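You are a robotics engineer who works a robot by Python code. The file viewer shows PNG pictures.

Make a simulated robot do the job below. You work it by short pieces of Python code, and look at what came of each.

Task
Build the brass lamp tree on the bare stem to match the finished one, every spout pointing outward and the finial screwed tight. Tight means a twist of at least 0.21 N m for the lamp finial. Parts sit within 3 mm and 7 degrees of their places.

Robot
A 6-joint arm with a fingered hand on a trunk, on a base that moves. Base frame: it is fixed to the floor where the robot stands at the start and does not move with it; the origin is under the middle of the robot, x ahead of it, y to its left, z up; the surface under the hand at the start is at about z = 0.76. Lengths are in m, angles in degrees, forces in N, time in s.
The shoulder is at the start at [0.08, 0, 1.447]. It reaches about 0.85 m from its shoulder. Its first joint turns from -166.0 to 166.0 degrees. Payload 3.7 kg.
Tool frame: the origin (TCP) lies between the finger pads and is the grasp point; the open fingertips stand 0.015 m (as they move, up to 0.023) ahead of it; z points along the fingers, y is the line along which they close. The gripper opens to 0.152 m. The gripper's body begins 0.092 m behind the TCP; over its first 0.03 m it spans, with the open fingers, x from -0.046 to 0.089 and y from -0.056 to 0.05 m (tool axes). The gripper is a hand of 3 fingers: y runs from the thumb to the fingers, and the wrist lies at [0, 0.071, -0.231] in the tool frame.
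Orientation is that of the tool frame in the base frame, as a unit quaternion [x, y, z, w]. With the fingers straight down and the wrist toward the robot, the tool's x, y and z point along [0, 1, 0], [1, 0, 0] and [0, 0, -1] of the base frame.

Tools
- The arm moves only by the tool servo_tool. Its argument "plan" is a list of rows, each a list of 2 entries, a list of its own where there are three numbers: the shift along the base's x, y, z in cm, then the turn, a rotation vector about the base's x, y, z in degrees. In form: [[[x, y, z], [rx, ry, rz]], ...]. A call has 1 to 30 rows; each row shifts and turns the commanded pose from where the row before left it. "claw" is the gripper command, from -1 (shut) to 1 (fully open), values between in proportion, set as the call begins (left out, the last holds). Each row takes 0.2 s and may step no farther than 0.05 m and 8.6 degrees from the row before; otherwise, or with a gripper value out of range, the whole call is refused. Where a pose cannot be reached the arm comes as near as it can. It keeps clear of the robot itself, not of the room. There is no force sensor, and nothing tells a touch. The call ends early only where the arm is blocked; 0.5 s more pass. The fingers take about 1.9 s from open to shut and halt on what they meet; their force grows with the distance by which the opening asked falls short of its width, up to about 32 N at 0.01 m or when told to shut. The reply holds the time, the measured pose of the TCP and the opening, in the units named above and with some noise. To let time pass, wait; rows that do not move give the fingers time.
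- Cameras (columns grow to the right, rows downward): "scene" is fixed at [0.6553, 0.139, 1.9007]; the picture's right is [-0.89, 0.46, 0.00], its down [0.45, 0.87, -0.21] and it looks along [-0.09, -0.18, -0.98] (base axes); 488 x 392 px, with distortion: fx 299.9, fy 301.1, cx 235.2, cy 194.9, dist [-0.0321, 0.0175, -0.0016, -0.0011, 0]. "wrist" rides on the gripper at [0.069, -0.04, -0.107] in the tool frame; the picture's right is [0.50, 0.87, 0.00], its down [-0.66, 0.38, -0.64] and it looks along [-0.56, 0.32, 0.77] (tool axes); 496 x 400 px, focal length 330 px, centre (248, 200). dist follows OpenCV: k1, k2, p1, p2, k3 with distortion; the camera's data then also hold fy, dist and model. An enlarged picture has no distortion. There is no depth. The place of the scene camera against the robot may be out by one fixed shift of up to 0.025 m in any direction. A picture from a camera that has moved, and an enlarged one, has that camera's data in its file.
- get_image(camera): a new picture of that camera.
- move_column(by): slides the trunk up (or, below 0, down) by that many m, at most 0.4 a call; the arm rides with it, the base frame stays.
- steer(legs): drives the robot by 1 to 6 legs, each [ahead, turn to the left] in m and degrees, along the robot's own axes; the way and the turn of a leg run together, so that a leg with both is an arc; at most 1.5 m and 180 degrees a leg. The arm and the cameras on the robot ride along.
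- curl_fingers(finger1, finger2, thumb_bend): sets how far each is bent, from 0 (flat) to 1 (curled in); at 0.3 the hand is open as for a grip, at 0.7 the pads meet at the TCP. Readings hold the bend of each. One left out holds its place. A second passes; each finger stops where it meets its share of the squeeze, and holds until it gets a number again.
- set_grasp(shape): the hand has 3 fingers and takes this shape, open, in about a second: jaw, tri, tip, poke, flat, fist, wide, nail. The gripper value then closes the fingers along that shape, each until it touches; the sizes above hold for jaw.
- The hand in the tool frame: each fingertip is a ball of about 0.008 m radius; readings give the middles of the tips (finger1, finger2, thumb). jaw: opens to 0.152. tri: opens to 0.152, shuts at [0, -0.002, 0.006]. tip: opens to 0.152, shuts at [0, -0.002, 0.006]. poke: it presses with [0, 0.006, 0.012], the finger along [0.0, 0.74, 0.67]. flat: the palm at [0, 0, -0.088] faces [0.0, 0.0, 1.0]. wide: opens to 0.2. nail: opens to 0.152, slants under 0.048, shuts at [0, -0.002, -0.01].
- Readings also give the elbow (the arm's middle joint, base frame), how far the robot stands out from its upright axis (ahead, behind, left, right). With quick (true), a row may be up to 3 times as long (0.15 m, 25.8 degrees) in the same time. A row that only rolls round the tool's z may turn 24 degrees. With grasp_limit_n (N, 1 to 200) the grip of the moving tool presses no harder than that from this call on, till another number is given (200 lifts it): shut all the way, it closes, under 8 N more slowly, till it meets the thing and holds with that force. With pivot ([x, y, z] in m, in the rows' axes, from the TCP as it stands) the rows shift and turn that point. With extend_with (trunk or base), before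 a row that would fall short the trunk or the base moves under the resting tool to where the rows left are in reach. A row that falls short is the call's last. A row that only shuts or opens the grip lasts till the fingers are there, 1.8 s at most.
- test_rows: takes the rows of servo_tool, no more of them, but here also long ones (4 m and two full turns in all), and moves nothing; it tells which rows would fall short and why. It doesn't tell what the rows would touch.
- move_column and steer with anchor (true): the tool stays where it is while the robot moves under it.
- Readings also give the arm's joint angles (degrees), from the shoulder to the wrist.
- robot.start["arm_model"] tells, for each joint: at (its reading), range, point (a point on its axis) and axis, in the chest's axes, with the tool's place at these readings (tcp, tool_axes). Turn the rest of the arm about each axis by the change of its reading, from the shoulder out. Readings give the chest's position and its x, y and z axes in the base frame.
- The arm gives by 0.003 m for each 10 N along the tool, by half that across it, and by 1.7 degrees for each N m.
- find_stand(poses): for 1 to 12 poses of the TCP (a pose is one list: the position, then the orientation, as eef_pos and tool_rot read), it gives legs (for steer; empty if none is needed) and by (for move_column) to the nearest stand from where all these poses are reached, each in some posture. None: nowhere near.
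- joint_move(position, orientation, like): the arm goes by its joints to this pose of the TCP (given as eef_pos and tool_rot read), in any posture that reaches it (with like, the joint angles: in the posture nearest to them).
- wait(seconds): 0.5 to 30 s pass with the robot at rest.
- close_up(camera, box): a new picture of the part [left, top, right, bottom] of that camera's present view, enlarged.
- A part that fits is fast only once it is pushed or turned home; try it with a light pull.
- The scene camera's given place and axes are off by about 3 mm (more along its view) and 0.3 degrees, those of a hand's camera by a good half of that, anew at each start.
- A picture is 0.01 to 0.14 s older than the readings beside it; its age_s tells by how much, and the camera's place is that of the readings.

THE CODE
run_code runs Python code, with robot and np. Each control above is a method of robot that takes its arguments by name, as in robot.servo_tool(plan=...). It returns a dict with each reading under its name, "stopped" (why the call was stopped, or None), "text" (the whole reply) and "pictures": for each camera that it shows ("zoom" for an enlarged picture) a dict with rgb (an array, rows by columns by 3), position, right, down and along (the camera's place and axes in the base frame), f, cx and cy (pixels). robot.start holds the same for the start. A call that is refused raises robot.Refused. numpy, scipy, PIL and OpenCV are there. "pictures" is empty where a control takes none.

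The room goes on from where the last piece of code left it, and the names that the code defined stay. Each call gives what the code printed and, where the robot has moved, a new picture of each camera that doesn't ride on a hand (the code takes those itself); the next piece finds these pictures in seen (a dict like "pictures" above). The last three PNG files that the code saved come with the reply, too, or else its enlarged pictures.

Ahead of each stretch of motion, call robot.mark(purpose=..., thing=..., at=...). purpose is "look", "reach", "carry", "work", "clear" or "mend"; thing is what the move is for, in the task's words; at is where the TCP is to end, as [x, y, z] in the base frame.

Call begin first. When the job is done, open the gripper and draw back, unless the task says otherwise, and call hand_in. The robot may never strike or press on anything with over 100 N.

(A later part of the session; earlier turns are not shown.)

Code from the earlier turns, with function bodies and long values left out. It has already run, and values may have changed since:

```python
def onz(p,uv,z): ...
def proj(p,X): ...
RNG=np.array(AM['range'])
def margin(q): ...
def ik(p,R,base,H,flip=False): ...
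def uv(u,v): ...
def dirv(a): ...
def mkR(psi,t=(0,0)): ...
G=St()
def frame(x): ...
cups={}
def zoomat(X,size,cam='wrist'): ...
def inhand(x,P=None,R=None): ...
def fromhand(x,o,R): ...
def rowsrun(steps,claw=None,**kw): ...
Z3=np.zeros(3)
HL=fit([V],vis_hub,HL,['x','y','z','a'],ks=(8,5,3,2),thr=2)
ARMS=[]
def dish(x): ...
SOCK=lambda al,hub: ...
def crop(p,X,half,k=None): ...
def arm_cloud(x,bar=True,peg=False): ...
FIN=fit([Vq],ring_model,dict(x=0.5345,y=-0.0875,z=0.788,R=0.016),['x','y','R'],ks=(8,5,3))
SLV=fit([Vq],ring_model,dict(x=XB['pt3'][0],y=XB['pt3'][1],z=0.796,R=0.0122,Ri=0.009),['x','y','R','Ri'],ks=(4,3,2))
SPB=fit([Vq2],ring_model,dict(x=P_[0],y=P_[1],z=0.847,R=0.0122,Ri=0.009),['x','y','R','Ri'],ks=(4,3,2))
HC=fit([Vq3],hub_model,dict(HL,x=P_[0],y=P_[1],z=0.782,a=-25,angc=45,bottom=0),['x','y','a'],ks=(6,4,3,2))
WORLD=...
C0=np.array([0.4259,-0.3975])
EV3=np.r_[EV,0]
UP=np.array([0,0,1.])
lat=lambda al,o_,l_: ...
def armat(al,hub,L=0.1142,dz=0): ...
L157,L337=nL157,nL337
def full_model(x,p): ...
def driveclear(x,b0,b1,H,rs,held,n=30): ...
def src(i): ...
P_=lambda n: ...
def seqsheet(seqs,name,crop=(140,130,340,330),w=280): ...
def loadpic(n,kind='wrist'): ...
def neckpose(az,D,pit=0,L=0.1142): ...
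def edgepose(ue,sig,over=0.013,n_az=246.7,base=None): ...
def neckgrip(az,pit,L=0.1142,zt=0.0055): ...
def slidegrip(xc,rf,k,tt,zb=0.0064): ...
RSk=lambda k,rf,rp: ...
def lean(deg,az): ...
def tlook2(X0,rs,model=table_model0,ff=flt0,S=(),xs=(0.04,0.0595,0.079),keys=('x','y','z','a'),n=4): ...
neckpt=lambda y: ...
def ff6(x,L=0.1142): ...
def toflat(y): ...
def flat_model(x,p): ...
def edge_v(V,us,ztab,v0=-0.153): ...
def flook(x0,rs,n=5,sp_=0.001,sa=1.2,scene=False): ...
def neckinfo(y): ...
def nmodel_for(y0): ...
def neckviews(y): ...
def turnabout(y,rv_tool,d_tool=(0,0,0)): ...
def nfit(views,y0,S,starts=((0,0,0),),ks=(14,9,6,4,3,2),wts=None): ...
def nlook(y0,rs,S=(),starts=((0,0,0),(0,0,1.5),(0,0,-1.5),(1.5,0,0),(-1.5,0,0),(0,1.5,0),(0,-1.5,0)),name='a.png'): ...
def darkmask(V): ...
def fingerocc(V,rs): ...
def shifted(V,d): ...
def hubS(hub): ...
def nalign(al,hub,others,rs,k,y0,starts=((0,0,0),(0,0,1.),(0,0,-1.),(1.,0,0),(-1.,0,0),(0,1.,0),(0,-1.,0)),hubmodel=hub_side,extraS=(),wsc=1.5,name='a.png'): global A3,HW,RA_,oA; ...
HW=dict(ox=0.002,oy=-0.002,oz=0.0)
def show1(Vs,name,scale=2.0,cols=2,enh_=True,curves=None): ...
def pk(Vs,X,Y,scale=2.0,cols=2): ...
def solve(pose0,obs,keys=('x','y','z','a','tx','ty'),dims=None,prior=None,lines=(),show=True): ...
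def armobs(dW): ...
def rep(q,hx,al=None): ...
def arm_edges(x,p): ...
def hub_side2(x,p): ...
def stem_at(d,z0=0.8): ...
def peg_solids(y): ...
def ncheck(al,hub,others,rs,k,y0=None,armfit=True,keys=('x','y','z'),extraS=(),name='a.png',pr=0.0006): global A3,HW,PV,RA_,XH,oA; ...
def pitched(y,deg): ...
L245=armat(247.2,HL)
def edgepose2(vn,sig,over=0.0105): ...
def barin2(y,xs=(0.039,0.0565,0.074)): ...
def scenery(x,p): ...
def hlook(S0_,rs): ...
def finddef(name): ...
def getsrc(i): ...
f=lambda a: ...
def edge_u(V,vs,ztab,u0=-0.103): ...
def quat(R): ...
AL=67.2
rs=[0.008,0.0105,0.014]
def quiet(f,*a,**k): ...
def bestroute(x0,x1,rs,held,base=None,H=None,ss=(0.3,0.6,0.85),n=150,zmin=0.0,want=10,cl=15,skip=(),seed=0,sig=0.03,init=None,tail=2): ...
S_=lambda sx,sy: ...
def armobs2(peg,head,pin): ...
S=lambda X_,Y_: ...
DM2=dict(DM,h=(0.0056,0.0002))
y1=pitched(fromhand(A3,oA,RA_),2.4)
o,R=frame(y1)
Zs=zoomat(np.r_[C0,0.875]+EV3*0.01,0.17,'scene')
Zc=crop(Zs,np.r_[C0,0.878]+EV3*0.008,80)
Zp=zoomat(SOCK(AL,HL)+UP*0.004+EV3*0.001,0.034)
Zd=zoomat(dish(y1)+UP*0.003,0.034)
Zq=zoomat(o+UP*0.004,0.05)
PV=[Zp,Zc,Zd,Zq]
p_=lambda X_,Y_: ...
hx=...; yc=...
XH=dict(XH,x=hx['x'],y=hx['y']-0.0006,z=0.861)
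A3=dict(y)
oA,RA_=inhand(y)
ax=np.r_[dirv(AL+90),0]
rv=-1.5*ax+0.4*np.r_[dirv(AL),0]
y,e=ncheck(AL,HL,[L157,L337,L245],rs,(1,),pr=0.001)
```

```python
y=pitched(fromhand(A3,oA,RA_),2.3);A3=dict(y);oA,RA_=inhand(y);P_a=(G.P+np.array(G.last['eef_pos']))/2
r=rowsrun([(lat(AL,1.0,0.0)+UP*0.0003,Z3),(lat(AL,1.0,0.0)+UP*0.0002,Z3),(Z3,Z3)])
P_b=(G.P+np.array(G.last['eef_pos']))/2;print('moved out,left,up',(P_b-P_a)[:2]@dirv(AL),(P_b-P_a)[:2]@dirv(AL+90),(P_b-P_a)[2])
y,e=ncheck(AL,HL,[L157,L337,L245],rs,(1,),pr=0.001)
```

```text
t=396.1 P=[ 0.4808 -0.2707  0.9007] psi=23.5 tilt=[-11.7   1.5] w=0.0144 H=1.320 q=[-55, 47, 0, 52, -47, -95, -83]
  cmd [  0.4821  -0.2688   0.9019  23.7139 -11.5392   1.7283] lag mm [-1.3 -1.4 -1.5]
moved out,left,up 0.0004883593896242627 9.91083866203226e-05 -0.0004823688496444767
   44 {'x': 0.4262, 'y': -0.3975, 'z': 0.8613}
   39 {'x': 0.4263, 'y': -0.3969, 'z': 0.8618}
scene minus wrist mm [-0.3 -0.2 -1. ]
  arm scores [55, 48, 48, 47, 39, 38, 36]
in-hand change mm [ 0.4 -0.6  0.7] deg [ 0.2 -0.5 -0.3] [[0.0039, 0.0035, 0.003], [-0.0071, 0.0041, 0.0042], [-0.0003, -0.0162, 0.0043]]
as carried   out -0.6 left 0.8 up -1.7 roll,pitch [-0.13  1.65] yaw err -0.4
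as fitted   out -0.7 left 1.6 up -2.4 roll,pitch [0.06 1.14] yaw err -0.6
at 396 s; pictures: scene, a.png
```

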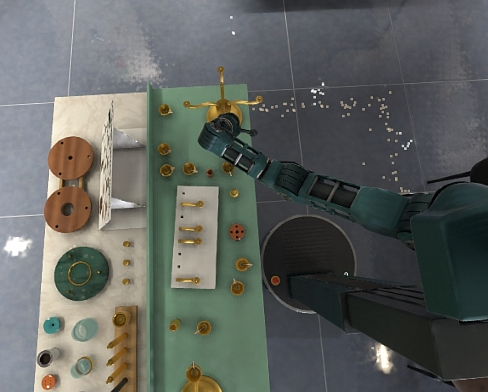

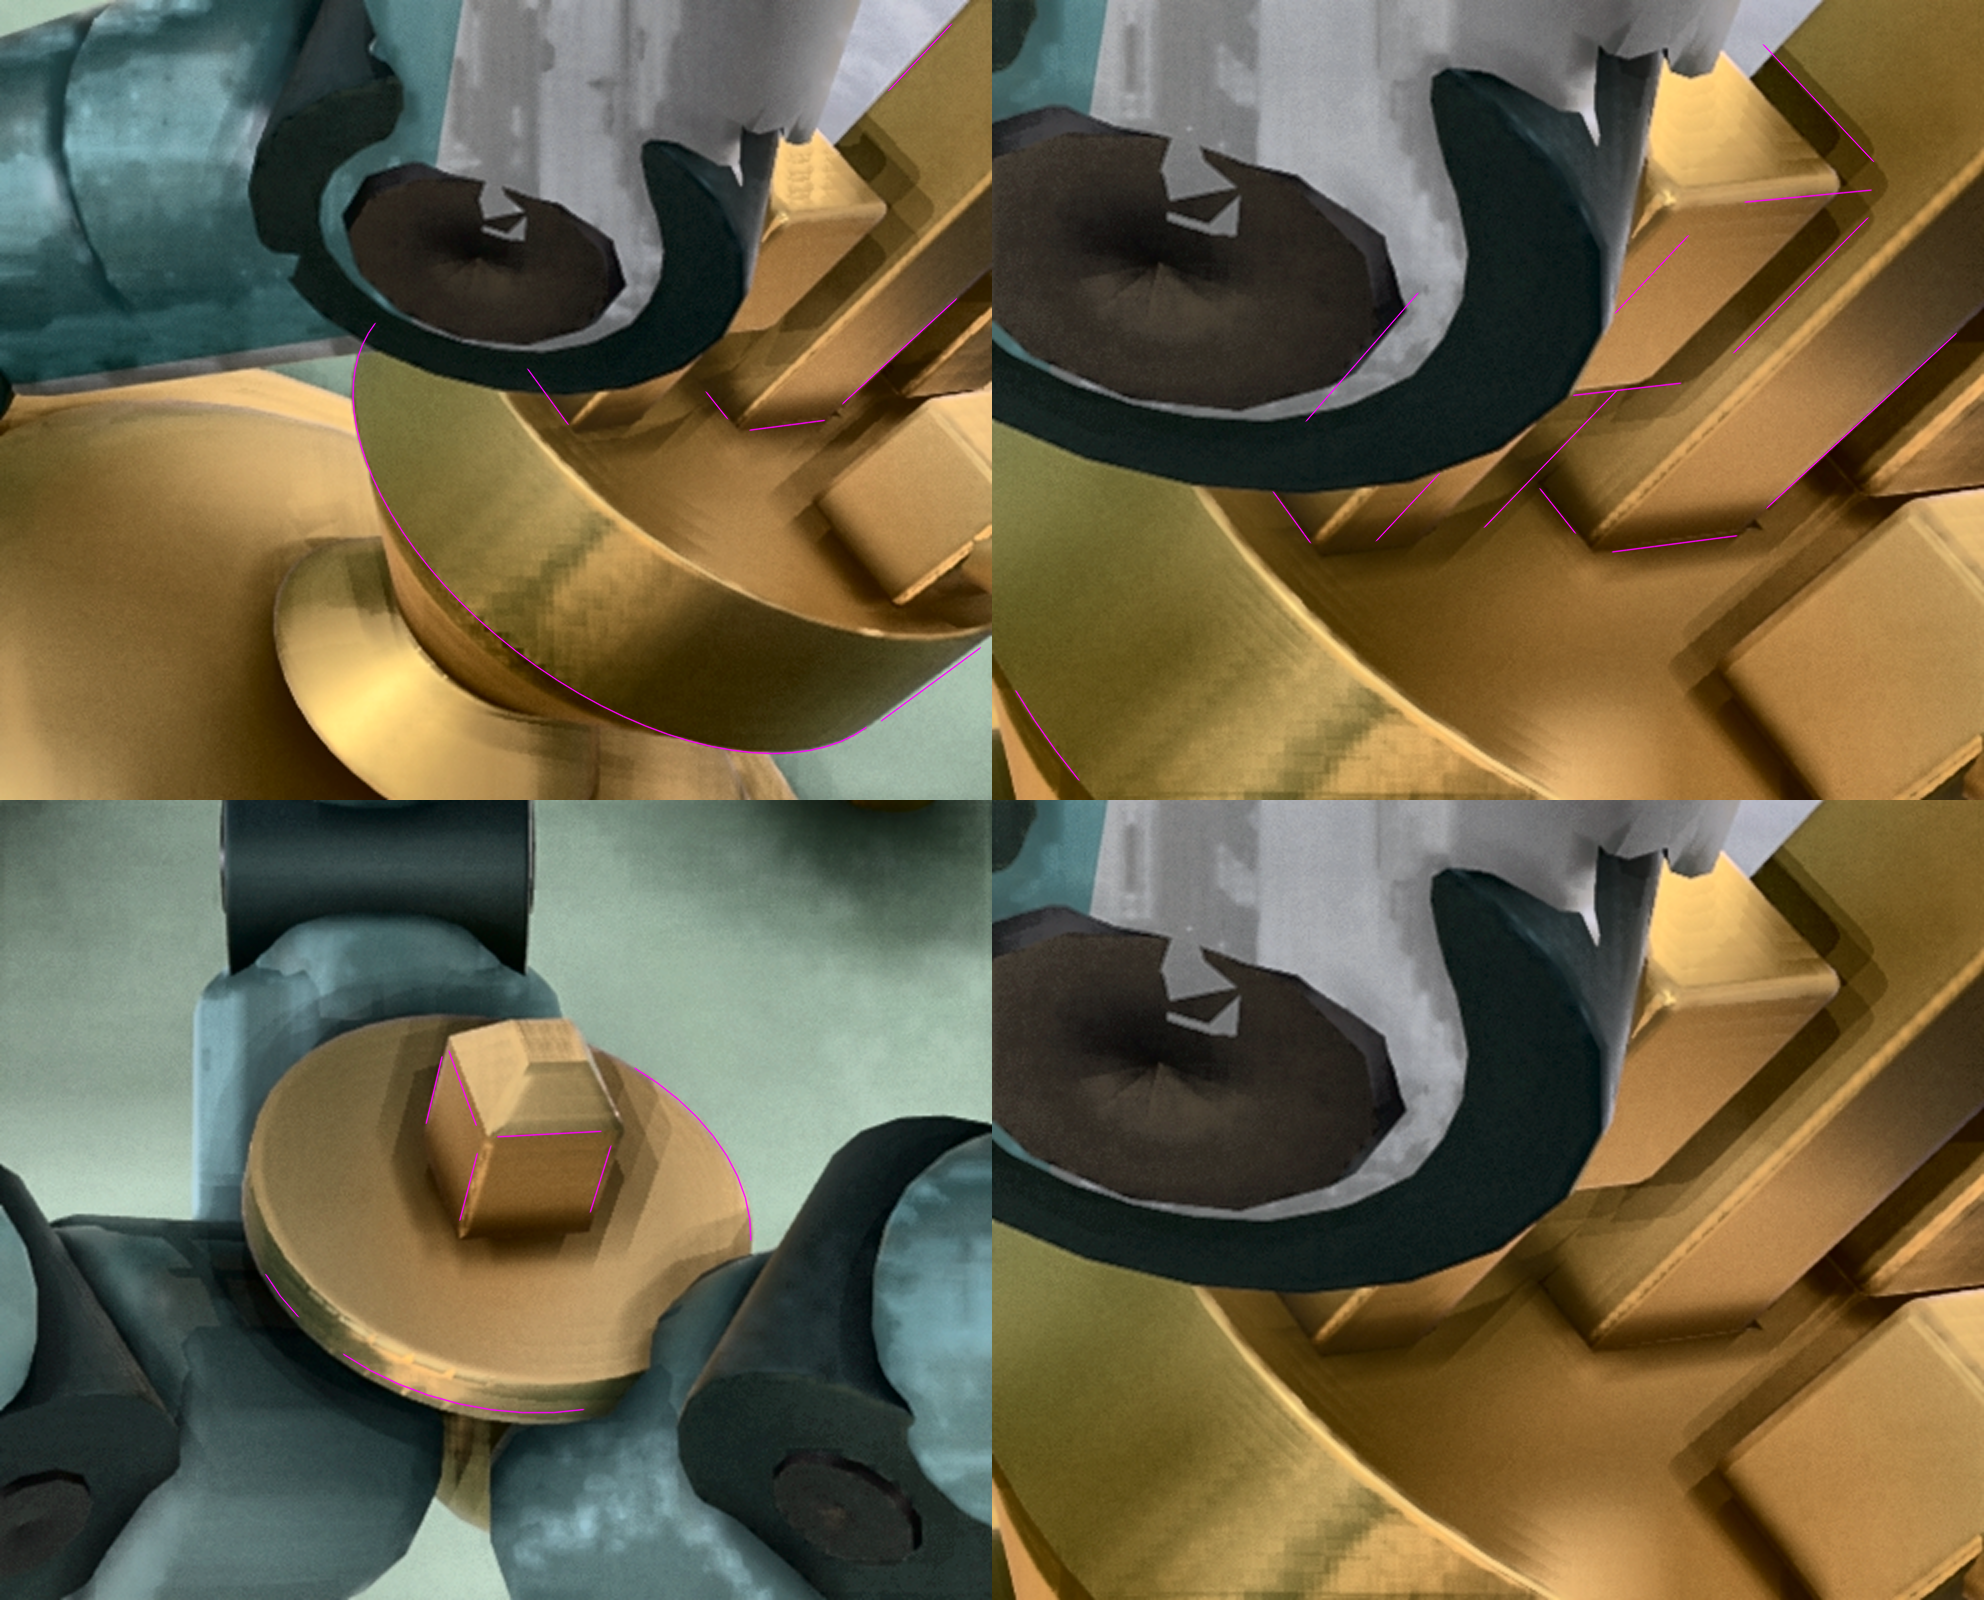

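```python
y=pitched(fromhand(A3,oA,RA_),-1.6);A3=dict(y);oA,RA_=inhand(y);rep(y,XH)
r=rowsrun([(-UP*0.0015,Z3),(-UP*0.0025+lat(AL,-0.3,0),Z3),(-UP*0.0025,Z3),(-UP*0.0015,Z3)])
y,e=ncheck(AL,HL,[L157,L337,L245],rs,(1,),pr=0.001)
```

```text
out 0.6 left 0.8 up -4.8 roll,pitch [-0.13  0.05] yaw err -0.4
t=397.4 P=[ 0.4818 -0.2693  0.8935] psi=23.5 tilt=[-11.8   1.6] w=0.0142 H=1.319 q=[-55, 48, 0, 50, -47, -94, -82]
  cmd [  0.482   -0.269    0.8939  23.7139 -11.5392   1.7283] lag mm [-0.6 -0.3 -0.4]
   40 {'x': 0.4269, 'y': -0.3955, 'z': 0.862}
   31 {'x': 0.427, 'y': -0.3968, 'z': 0.8606}
scene minus wrist mm [-1.  -2.2 -1.7]
  arm scores [63, 59, 49, 49, 45, 45, 40]
in-hand change mm [-0.5  0.   0.1] deg [ 0.1 -0.2  0.2] [[0.004, 0.0036, 0.0031], [-0.0071, 0.0041, 0.0042], [-0.0003, -0.0162, 0.0043]]
as carried   out 0.1 left 0.1 up -12.4 roll,pitch [-0.12  0.14] yaw err -0.3
as fitted   out -0.2 left -0.2 up -12.5 roll,pitch [-0.05 -0.02] yaw err -0.1
at 397 s; pictures: scene, a.png
```

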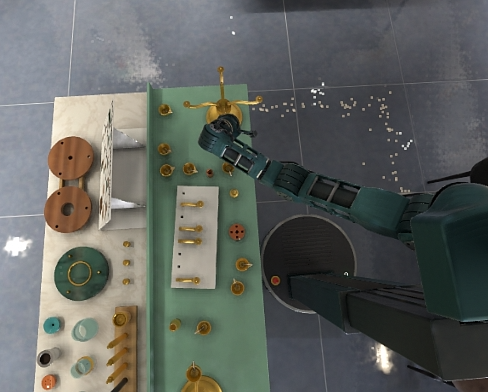

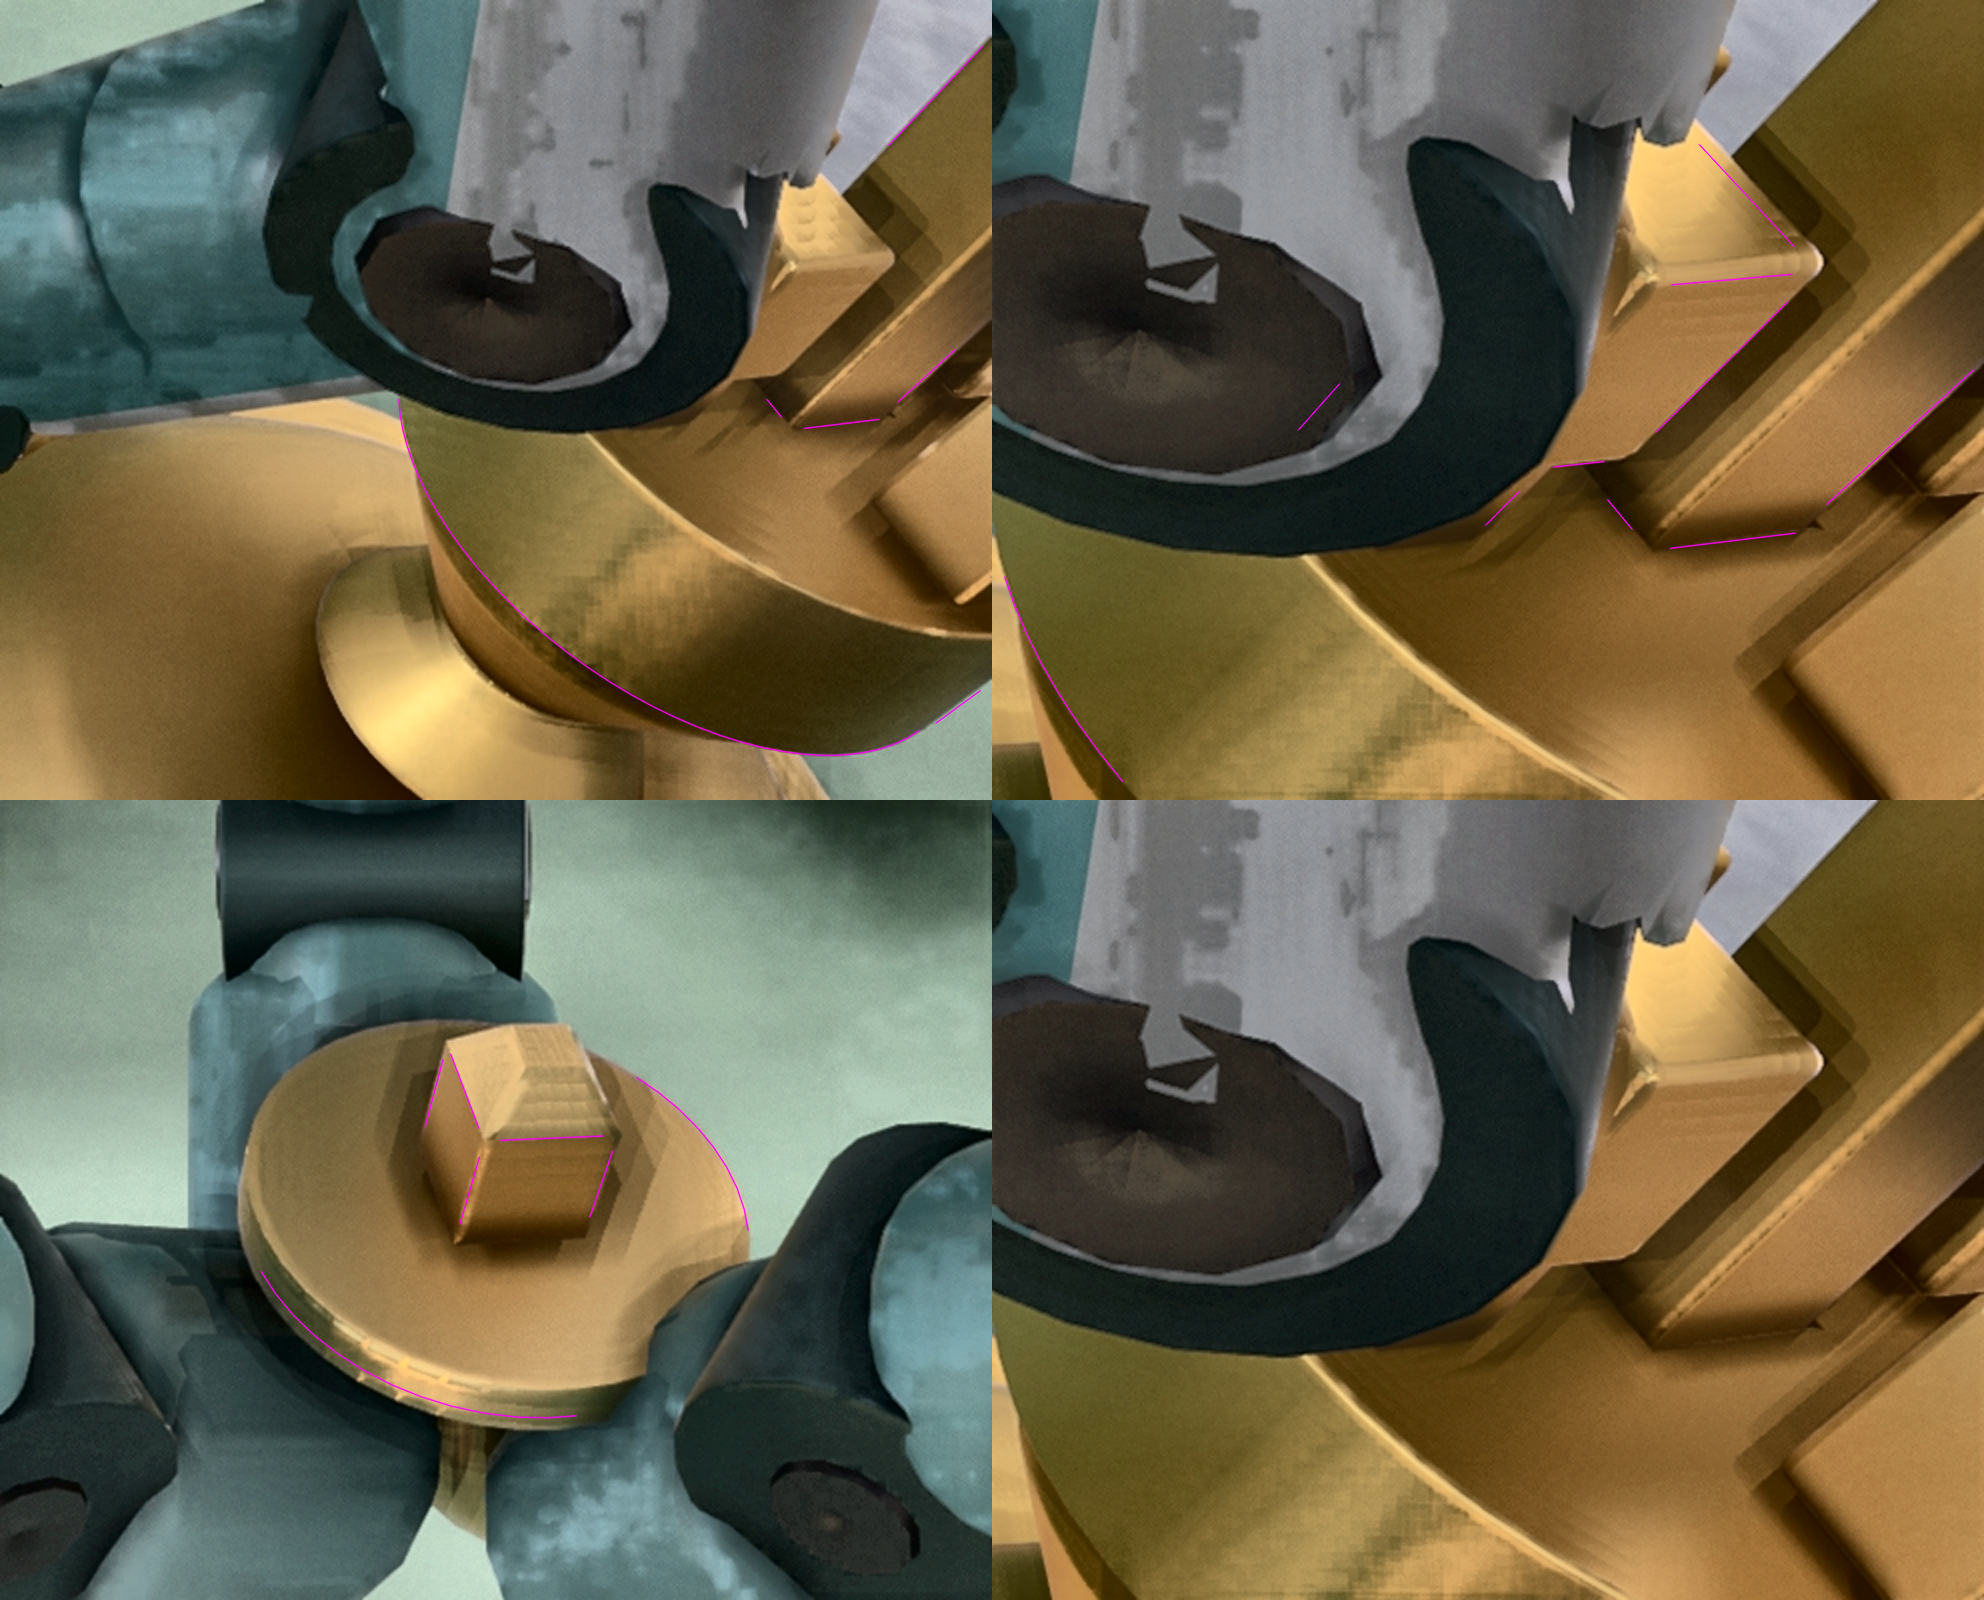

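```python
A3=dict(y);oA,RA_=inhand(y);HW.update(ox=-0.0007,oy=-0.0005,oz=0.0007)
rv=-0.5*ax
r=rowsrun([(-UP*0.002,rv),(-UP*0.003,Z3),(-UP*0.003,Z3),(-UP*0.0015,Z3)])
y,e=ncheck(AL,HL,[L157,L337,L245],rs,(1,),pr=0.001)
print(getsrc(325)[:2500])
```

```text
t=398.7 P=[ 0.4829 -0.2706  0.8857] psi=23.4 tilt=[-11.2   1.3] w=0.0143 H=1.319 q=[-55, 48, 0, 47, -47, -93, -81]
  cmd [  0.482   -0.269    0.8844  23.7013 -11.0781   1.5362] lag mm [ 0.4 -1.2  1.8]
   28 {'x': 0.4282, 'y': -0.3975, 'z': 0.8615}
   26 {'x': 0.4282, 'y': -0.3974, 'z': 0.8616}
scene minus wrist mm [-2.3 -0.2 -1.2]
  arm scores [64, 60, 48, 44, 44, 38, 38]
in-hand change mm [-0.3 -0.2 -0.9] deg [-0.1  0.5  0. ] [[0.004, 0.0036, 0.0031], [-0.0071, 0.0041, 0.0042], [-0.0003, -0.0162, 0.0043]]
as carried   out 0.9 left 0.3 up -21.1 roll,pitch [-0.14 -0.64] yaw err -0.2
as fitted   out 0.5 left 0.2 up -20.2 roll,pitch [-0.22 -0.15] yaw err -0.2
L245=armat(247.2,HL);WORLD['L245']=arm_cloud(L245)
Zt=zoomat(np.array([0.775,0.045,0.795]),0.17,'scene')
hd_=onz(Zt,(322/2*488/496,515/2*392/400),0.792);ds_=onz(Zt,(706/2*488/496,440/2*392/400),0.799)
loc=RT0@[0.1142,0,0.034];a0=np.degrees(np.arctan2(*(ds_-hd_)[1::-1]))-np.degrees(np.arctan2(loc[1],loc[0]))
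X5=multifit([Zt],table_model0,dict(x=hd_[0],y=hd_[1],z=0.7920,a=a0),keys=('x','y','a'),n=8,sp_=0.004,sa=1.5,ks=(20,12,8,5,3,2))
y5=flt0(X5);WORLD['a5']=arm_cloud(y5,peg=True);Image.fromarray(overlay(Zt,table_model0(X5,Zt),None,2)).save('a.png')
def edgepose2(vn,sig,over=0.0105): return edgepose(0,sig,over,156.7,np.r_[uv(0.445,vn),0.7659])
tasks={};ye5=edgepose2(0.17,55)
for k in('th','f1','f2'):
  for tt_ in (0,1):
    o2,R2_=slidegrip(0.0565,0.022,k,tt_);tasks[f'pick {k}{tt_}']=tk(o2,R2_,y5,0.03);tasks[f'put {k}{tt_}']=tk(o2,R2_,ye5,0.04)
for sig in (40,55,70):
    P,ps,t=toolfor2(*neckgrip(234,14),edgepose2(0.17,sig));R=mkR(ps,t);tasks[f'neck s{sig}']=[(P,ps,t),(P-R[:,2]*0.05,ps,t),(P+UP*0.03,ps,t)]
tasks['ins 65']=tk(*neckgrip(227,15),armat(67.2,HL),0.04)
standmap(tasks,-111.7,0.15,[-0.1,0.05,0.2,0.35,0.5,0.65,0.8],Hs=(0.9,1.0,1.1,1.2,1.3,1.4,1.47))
at 399 s; pictures: scene, a.png
```

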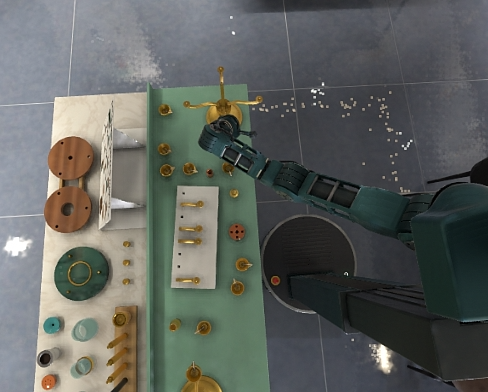

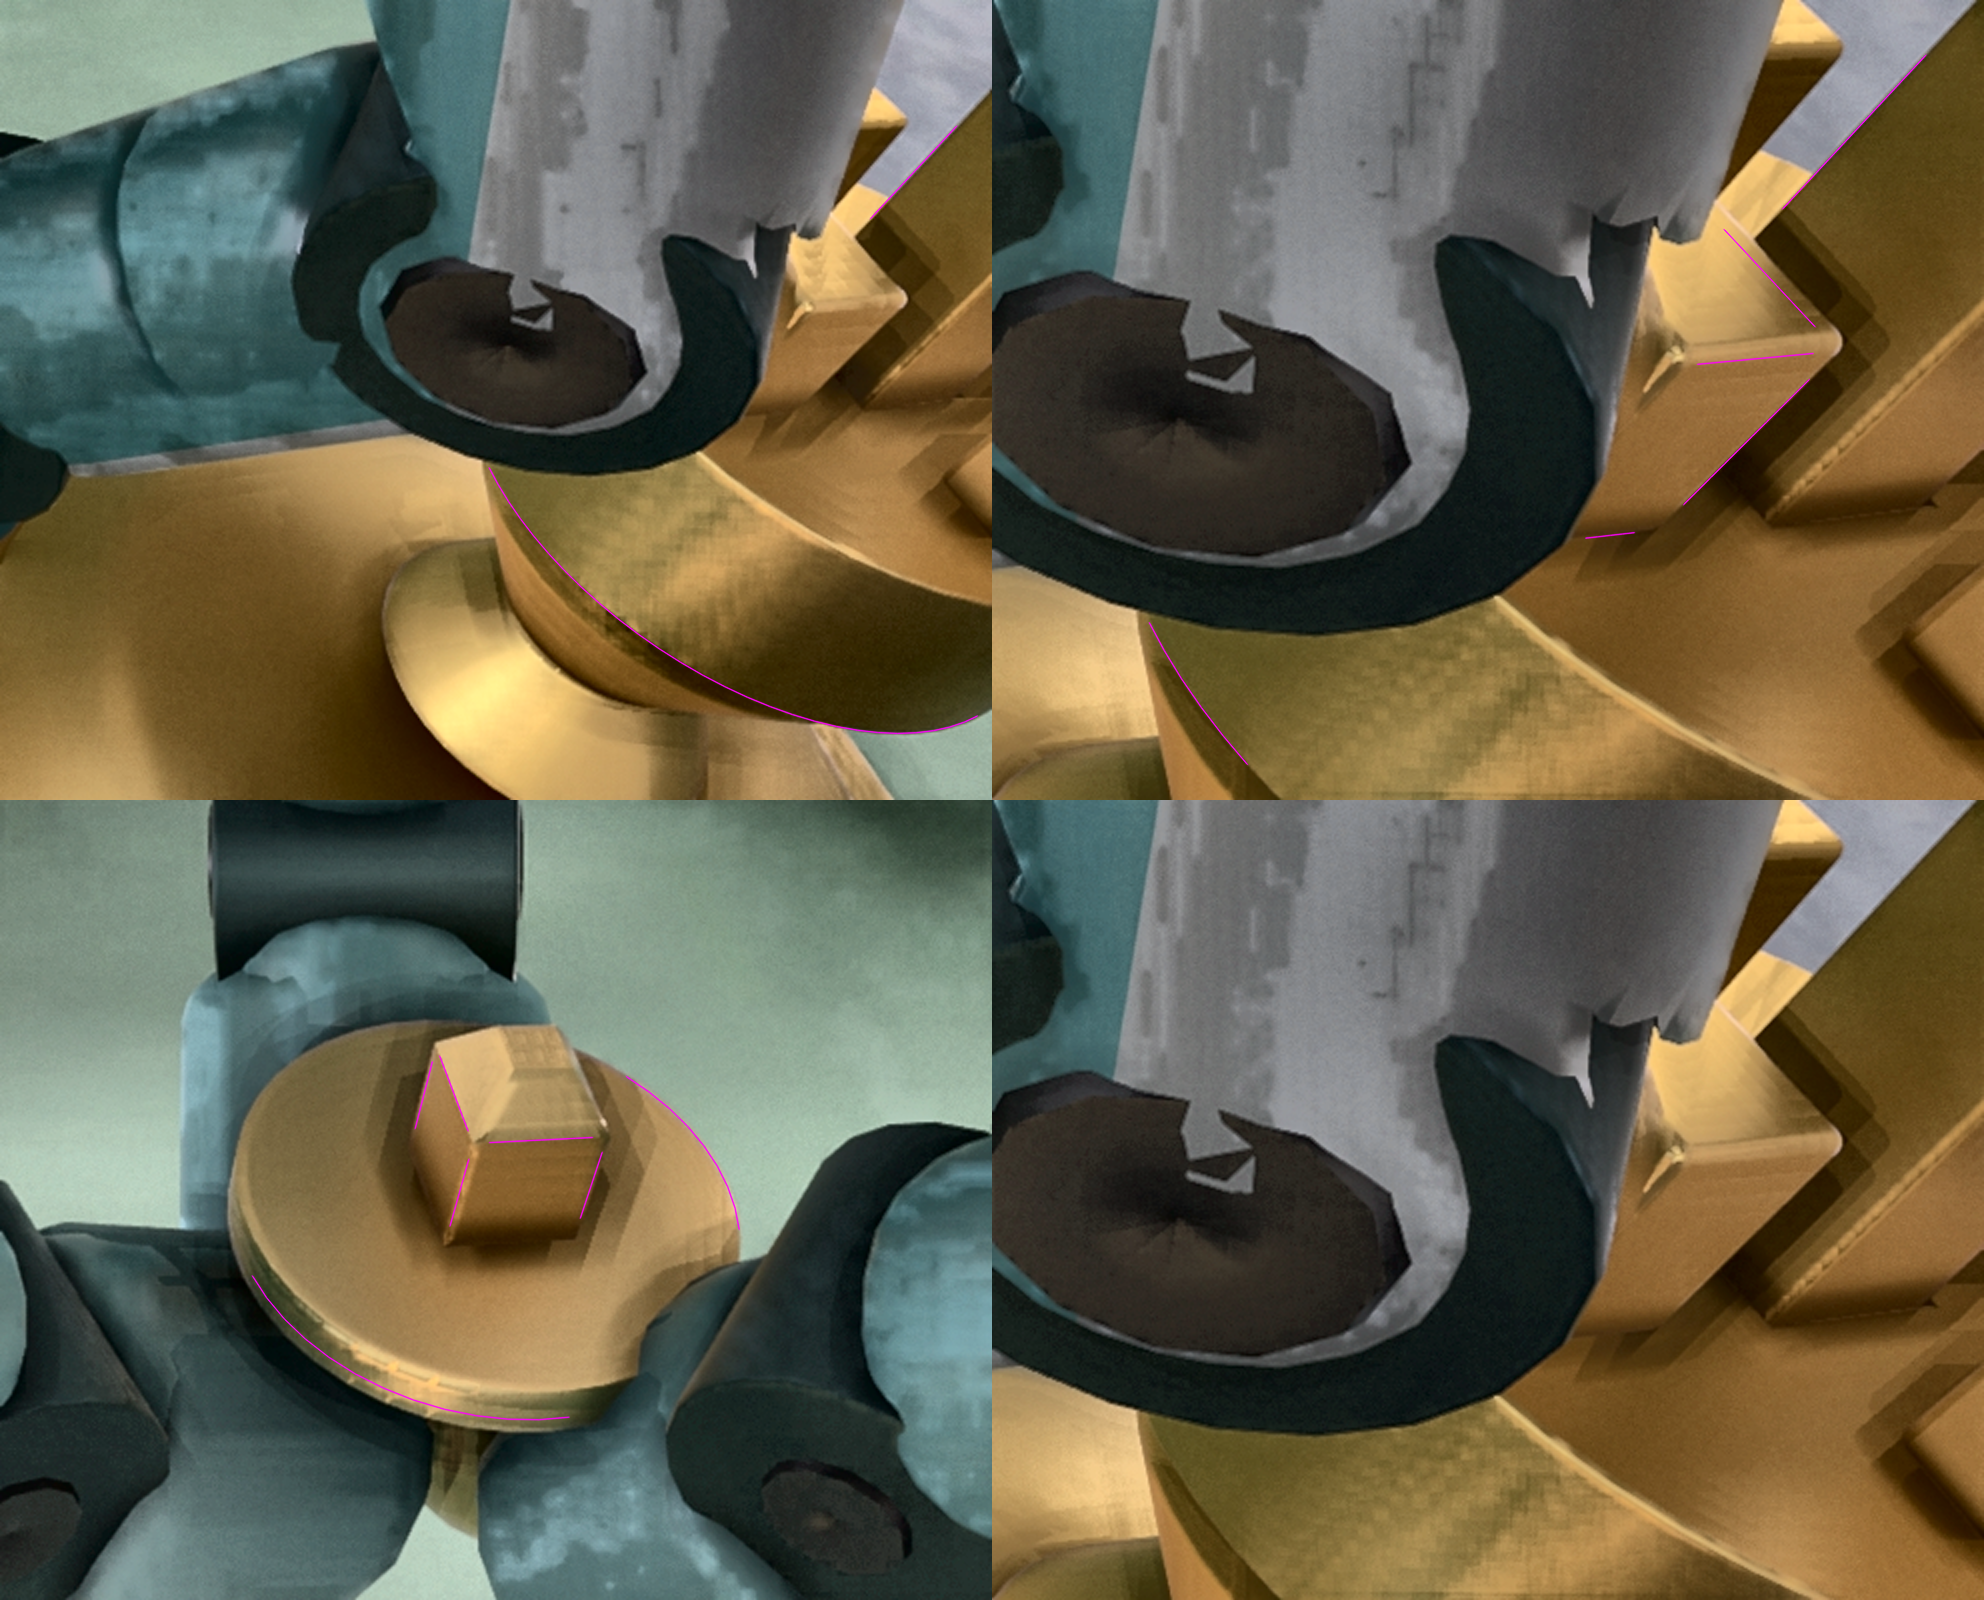

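```python
L65=armat(67.2,HL);WORLD['L65']=arm_cloud(L65)
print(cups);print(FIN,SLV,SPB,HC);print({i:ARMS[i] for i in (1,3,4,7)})
for n in ['cup_model','cup_cloud','cyl_cloud','hand_caps','mkR','hubtop','hub_model','ring_model','stem_model','shaft_model','tray_model','bendfor','clawfor']:
    r=finddef(n)
    print('#',r[0] if r else None);print(r[1] if r else n+' none')
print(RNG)
```

```text
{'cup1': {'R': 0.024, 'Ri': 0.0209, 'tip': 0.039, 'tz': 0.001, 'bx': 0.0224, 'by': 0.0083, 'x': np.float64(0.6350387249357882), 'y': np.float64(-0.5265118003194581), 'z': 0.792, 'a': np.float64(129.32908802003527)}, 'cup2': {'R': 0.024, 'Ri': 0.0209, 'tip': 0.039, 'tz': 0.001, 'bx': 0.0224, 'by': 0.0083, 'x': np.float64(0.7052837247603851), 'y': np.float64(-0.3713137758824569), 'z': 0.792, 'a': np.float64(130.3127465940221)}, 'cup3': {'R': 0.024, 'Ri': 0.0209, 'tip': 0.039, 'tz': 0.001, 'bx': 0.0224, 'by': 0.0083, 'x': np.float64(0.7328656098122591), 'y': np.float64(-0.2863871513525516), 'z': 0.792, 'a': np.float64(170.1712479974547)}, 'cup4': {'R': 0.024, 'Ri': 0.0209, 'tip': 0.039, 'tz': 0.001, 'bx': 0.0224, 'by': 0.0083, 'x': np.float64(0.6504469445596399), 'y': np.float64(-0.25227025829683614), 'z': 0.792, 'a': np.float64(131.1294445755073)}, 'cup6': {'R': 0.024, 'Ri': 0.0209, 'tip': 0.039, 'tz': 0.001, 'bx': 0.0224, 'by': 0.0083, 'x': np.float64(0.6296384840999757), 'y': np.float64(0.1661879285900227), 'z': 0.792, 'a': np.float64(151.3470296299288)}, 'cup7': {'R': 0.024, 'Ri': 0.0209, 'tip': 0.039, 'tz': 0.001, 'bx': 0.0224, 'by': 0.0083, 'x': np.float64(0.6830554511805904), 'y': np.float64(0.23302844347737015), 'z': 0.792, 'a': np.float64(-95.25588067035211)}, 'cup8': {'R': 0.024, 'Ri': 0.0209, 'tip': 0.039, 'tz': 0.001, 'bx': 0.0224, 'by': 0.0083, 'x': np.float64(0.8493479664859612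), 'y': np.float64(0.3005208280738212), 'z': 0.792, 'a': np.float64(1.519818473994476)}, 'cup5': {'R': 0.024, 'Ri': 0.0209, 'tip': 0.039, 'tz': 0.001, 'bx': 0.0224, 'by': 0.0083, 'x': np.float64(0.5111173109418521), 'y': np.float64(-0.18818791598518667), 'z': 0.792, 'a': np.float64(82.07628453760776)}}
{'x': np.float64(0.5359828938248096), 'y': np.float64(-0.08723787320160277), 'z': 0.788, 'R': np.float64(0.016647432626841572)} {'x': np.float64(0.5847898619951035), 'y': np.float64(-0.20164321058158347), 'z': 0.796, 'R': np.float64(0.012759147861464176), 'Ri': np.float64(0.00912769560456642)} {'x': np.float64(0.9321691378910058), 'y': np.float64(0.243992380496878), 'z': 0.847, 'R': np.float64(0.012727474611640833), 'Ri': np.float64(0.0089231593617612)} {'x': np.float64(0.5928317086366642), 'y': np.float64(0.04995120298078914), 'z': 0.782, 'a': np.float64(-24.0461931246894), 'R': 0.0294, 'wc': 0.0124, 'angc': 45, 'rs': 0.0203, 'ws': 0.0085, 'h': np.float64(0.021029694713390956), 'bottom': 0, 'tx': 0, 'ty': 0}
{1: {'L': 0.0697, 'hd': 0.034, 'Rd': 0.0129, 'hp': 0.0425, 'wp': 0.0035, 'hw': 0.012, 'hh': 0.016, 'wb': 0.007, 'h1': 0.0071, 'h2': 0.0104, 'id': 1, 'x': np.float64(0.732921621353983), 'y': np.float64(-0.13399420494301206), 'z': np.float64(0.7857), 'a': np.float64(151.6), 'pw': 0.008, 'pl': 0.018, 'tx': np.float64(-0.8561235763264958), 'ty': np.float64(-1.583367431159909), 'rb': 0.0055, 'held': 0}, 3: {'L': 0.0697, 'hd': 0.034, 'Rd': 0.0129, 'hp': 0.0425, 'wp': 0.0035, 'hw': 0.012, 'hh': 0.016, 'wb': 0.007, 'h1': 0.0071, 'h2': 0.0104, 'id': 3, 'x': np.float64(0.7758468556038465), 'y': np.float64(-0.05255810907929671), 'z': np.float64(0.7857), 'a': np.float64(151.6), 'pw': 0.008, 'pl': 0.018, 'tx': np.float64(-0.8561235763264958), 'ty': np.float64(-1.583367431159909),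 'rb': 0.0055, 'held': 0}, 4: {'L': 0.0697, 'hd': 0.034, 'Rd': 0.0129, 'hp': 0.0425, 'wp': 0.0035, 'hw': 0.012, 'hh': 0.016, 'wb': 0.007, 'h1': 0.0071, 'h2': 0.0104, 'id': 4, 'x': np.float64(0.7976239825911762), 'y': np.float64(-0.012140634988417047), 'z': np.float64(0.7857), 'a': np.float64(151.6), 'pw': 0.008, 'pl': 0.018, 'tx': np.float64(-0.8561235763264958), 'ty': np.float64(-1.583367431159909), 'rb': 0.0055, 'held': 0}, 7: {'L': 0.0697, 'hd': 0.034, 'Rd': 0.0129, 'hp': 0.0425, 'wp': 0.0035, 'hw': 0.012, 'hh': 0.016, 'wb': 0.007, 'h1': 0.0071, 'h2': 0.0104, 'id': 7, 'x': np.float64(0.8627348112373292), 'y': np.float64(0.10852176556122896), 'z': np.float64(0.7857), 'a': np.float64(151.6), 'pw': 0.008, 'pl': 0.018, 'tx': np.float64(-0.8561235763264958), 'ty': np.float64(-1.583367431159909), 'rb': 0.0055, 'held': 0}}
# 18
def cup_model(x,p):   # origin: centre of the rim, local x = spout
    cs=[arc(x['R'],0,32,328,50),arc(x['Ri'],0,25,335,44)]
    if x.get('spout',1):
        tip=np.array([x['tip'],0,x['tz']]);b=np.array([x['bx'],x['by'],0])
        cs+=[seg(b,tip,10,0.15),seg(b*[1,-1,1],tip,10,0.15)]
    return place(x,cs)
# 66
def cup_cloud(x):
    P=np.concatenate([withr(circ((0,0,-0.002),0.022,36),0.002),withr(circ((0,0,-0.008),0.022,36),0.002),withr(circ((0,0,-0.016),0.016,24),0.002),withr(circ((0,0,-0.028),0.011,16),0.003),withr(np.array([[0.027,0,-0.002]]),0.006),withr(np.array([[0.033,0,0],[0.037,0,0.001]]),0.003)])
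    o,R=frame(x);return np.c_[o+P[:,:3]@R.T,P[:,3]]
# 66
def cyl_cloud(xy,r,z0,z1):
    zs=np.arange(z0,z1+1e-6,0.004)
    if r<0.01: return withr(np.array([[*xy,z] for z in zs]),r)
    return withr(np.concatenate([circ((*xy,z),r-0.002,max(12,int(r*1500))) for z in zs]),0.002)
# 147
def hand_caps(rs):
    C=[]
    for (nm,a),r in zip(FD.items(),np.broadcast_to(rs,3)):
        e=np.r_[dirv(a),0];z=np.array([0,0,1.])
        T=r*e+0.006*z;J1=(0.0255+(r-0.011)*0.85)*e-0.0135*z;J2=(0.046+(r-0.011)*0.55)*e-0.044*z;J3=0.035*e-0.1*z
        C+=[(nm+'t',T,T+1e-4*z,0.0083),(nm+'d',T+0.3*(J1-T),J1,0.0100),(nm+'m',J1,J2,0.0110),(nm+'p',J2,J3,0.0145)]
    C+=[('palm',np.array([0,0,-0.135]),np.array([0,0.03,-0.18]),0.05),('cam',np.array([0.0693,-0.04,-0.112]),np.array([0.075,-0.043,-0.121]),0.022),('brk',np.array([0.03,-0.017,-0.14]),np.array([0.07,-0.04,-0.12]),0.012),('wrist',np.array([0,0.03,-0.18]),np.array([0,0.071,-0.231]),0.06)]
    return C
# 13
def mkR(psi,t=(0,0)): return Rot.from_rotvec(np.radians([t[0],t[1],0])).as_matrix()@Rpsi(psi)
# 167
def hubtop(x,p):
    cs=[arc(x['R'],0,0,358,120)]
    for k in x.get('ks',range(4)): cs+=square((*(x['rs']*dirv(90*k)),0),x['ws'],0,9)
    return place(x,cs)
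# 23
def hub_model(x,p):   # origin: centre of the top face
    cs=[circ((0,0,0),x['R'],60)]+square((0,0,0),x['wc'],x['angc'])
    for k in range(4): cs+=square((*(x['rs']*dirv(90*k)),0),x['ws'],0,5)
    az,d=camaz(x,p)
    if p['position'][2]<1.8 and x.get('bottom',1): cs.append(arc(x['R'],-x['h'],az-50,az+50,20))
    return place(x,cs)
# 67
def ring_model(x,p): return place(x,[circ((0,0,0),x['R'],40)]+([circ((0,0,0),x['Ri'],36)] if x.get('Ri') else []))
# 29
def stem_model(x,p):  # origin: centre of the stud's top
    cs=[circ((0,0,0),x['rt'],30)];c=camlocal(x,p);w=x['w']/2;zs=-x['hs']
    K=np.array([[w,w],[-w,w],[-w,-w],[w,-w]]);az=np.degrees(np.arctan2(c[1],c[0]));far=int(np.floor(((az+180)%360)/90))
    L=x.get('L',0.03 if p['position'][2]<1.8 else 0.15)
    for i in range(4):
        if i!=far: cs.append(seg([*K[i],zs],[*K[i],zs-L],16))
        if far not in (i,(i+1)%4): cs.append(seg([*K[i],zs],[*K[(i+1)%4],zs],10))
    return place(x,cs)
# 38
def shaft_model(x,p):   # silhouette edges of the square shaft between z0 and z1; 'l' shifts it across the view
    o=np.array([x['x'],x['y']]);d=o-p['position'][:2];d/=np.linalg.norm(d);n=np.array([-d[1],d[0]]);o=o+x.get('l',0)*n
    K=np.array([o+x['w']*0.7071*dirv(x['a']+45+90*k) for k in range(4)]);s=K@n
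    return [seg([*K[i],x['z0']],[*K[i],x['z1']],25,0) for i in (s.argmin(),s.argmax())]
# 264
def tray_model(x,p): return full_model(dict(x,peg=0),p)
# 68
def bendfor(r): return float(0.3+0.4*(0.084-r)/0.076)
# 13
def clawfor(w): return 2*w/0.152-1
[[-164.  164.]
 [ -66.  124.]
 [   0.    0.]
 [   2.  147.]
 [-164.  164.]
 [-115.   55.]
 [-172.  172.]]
at 399 s; pictures: none, as the robot has not moved
```

```python
LOW={al:np.r_[C0+0.1345*dirv(al),0.8943] for al in (67.2,157.2,247.2,337.2)}
UPP={al:np.r_[C0+0.090*dirv(al),0.9695+0.034] for al in (22.2,112.2,202.2,292.2)}
SP={k:[np.array([c['x'],c['y'],z]) for z in (0.793,0.85)] for k,c in sorted(cups.items())}
SP.update({f'low{int(a)}':[p+UP*0.033,p+UP*0.06] for a,p in LOW.items()})
SP.update({f'upp{int(a)}':[p+UP*0.033,p+UP*0.06] for a,p in UPP.items()})
SP['spb']=[np.array([SPB['x'],SPB['y'],z]) for z in (0.845,0.9)]
SP['hubC']=[np.array([HC['x'],HC['y'],z]) for z in (0.782,0.85)]
SP['slv']=[np.array([SLV['x'],SLV['y'],z]) for z in (0.795,0.85)]
SP['fin']=[np.array([FIN['x'],FIN['y'],z]) for z in (0.793,0.85)]
SP['stemhi']=[np.r_[C0,z] for z in (1.02,1.115)]
SP['stemlo']=[np.r_[C0,z] for z in (0.97,1.05)]
PS=np.arange(0,360,15)
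def yawmap(hd,u,v,H,keys=None,mg=6):
    b=(*uv(u,v),hd);print(f'--- hd {hd} u {u} v {v} H {H}   psi 0..345')
    for k,P in SP.items():
        if keys and k not in keys: continue
        s=''.join('#' if m>=15 else '+' if m>=mg else '.' for m in [min(margin(ik(p,mkR(ps),b,H)) for p in P) for ps in PS])
        if s.strip('.'): print(f'{k:8s}',s[:6],s[6:12],s[12:18],s[18:])
for v_,H in ((-0.1,1.33),(-0.1,1.42),(0.1,1.35),(0.1,1.45),(0.3,1.4)): yawmap(-23.3,0.15,v_,H)
for v_,H in ((0.42,1.32),(0.2,1.35),(0.0,1.35)): yawmap(-112,0.14,v_,H)
```

```text
--- hd -23.3 u 0.15 v -0.1 H 1.33   psi 0..345
cup1     ...... ..#..# +..... ......
cup2     ...... ..##.. ##+... ......
cup3     ...... ...##. .#+... ......
cup4     .....+ #####. .##### +.....
cup5     ...... .+###+ .+##++ ......
cup6     ...... ...... +#..#+ ......
low67    ...... ...+.. .+.... ......
low247   .....+ +...++ ...... ......
low337   ...... +#+..+ #++... ......
hubC     ...... ..+### #+.+## ##+...
slv      ...... .+###. .+###+ ......
fin      ...... ..+### +.+### +.....
--- hd -23.3 u 0.15 v -0.1 H 1.42   psi 0..345
cup4     ...... ..###. .###.. ......
cup5     ...... +####+ .+#### +.....
low67    ...... .+##+. +##+.. ......
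low157   .....+ +....+ +..... ......
low247   ...+## #+.+## #+.... ......
low337   ....+# ###..+ ###+.. ......
upp22    ...... ..+... +..... ......
upp292   ...... ++...+ +..... ......
hubC     ...... ....+# #+.### ......
slv      ....++ #####+ .##### #+....
fin      ...... +##### +.+### ##+...
stemlo   ...... ..+..+ ...... ......
--- hd -23.3 u 0.15 v 0.1 H 1.35   psi 0..345
cup3     ...... ..#+.+ #..... ......
cup4     ...+## ###+.+ ####++ ......
cup5     .....+ ###..# ##+... ......
cup6     ...... ..+### #..### #+....
cup7     ...... ..#### #+.+## ###...
low67    ...... ++..++ +..... ......
low157   ....++ ..++.. ...... ......
low247   .+#### ..+### ++.... ......
low337   ..++## #+..## ##+... ......
upp292   ....++ +..+++ ...... ......
hubC     ...... ..+### ..#### +.....
slv      .....+ ###+.+ ###+.. ......
fin      ...... +###+. +###+. ......
--- hd -23.3 u 0.15 v 0.1 H 1.45   psi 0..345
cup4     ...... .##+.# #+.... ......
cup5     ...+## ###+.# ####+. ......
cup6     ...... .+#### #..### ##+...
cup7     ...... ...... ++.#.. ......
low67    ....+# ##..## ##+... ......
low157   ..+### ..###+ +..... ......
low247   ..#### +.+### #..... ......
low337   ....## ##.+## ##.... ......
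upp22    ....++ #+..+# +..... ......
upp112   .....+ +..++. ...... ......
upp202   ...+## ..+#++ ...... ......
upp292   ..++## +..+## #+.... ......
hubC     .....+ +##### ..#### #++...
slv      ..+### ###+.# #####+ +.....
fin      ....+# ####+. #####+ +.....
stemhi   .....+ +..++. ...... ......
stemlo   ....+# +..+#+ +..... ......
--- hd -23.3 u 0.15 v 0.3 H 1.4   psi 0..345
cup5     .+#### #+.### ##++.. ......
cup6     ...... +####+ .####+ ......
cup7     ...... ++#### ..#### ++....
cup8     ...... .....+ +.#+.. ......
low67    ..+### +..### #+.... ......
low157   #####. .+#### +..... .....+
upp22    .++### +..### #+.... ......
upp112   ...+#+ ..+#+. ...... ......
upp202   ..###+ .+###. ...... ......
hubC     .....+ ####.+ ####+. ......
slv      ..+### ##.+## ###... ......
fin      ...+## ##..## ##+... ......
stemhi   .++##+ ..+### +..... ......
stemlo   ..+### ..+### ...... ......
--- hd -112 u 0.14 v 0.42 H 1.32   psi 0..345
cup5     ..#### #+.+## ##+... ......
cup6     ...... +###+. +###+. ......
cup7     ...... .+###. .+###+ ......
cup8     ...... .....# .+#... ......
low67    .+#### +..### ##.... ......
low157   ..###+ ..###. ...... ......
upp22    ...... +..+.. ...... ......
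upp112   ..++## ..+##+ +..... ......
hubC     .....+ ###..+ ###+.. ......
slv      .....# ##..## #..... ......
fin      ...+## ##..## ##+... ......
--- hd -112 u 0.14 v 0.2 H 1.35   psi 0..345
cup4     ...... ..#+.# #..... ......
cup5     ....+# ###..# ###+.. ......
cup6     ...... ++#### +.+### #+....
cup7     ...... ...+## #..### ......
low67    .....+ ##..+# ++.... ......
low157   ...++# +..#++ ...... ......
low247   ....## +..##+ ...... ......
low337   ...... +#..#+ ...... ......
upp22    .....+ ++..++ +..... ......
upp202   ....++ +..++. ...... ......
upp292   ...### #..+## ##.... ......
hubC     ...... +####+ .+#### +.....
slv      ...+## ###+.+ ####++ ......
fin      .....+ ####.. ####+. ......
stemlo   ....++ +...++ ...... ......
--- hd -112 u 0.14 v 0.0 H 1.35   psi 0..345
cup4     ...... ...+#. +#.... ......
cup5     ...... +####. .####+ ......
low67    ...... .+++.. +#+... ......
low157   ...... .+..++ ...... ......
low247   ....+# #+..## #+.... ......
low337   ...++# ###..+ ####+. ......
upp292   ...... ++...+ +..... ......
hubC     ...... ...+## #..### ......
slv      .....+ #####. .##### +.....
fin      ...... ++#### ..#### +.....
at 399 s; pictures: none, as the robot has not moved
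```

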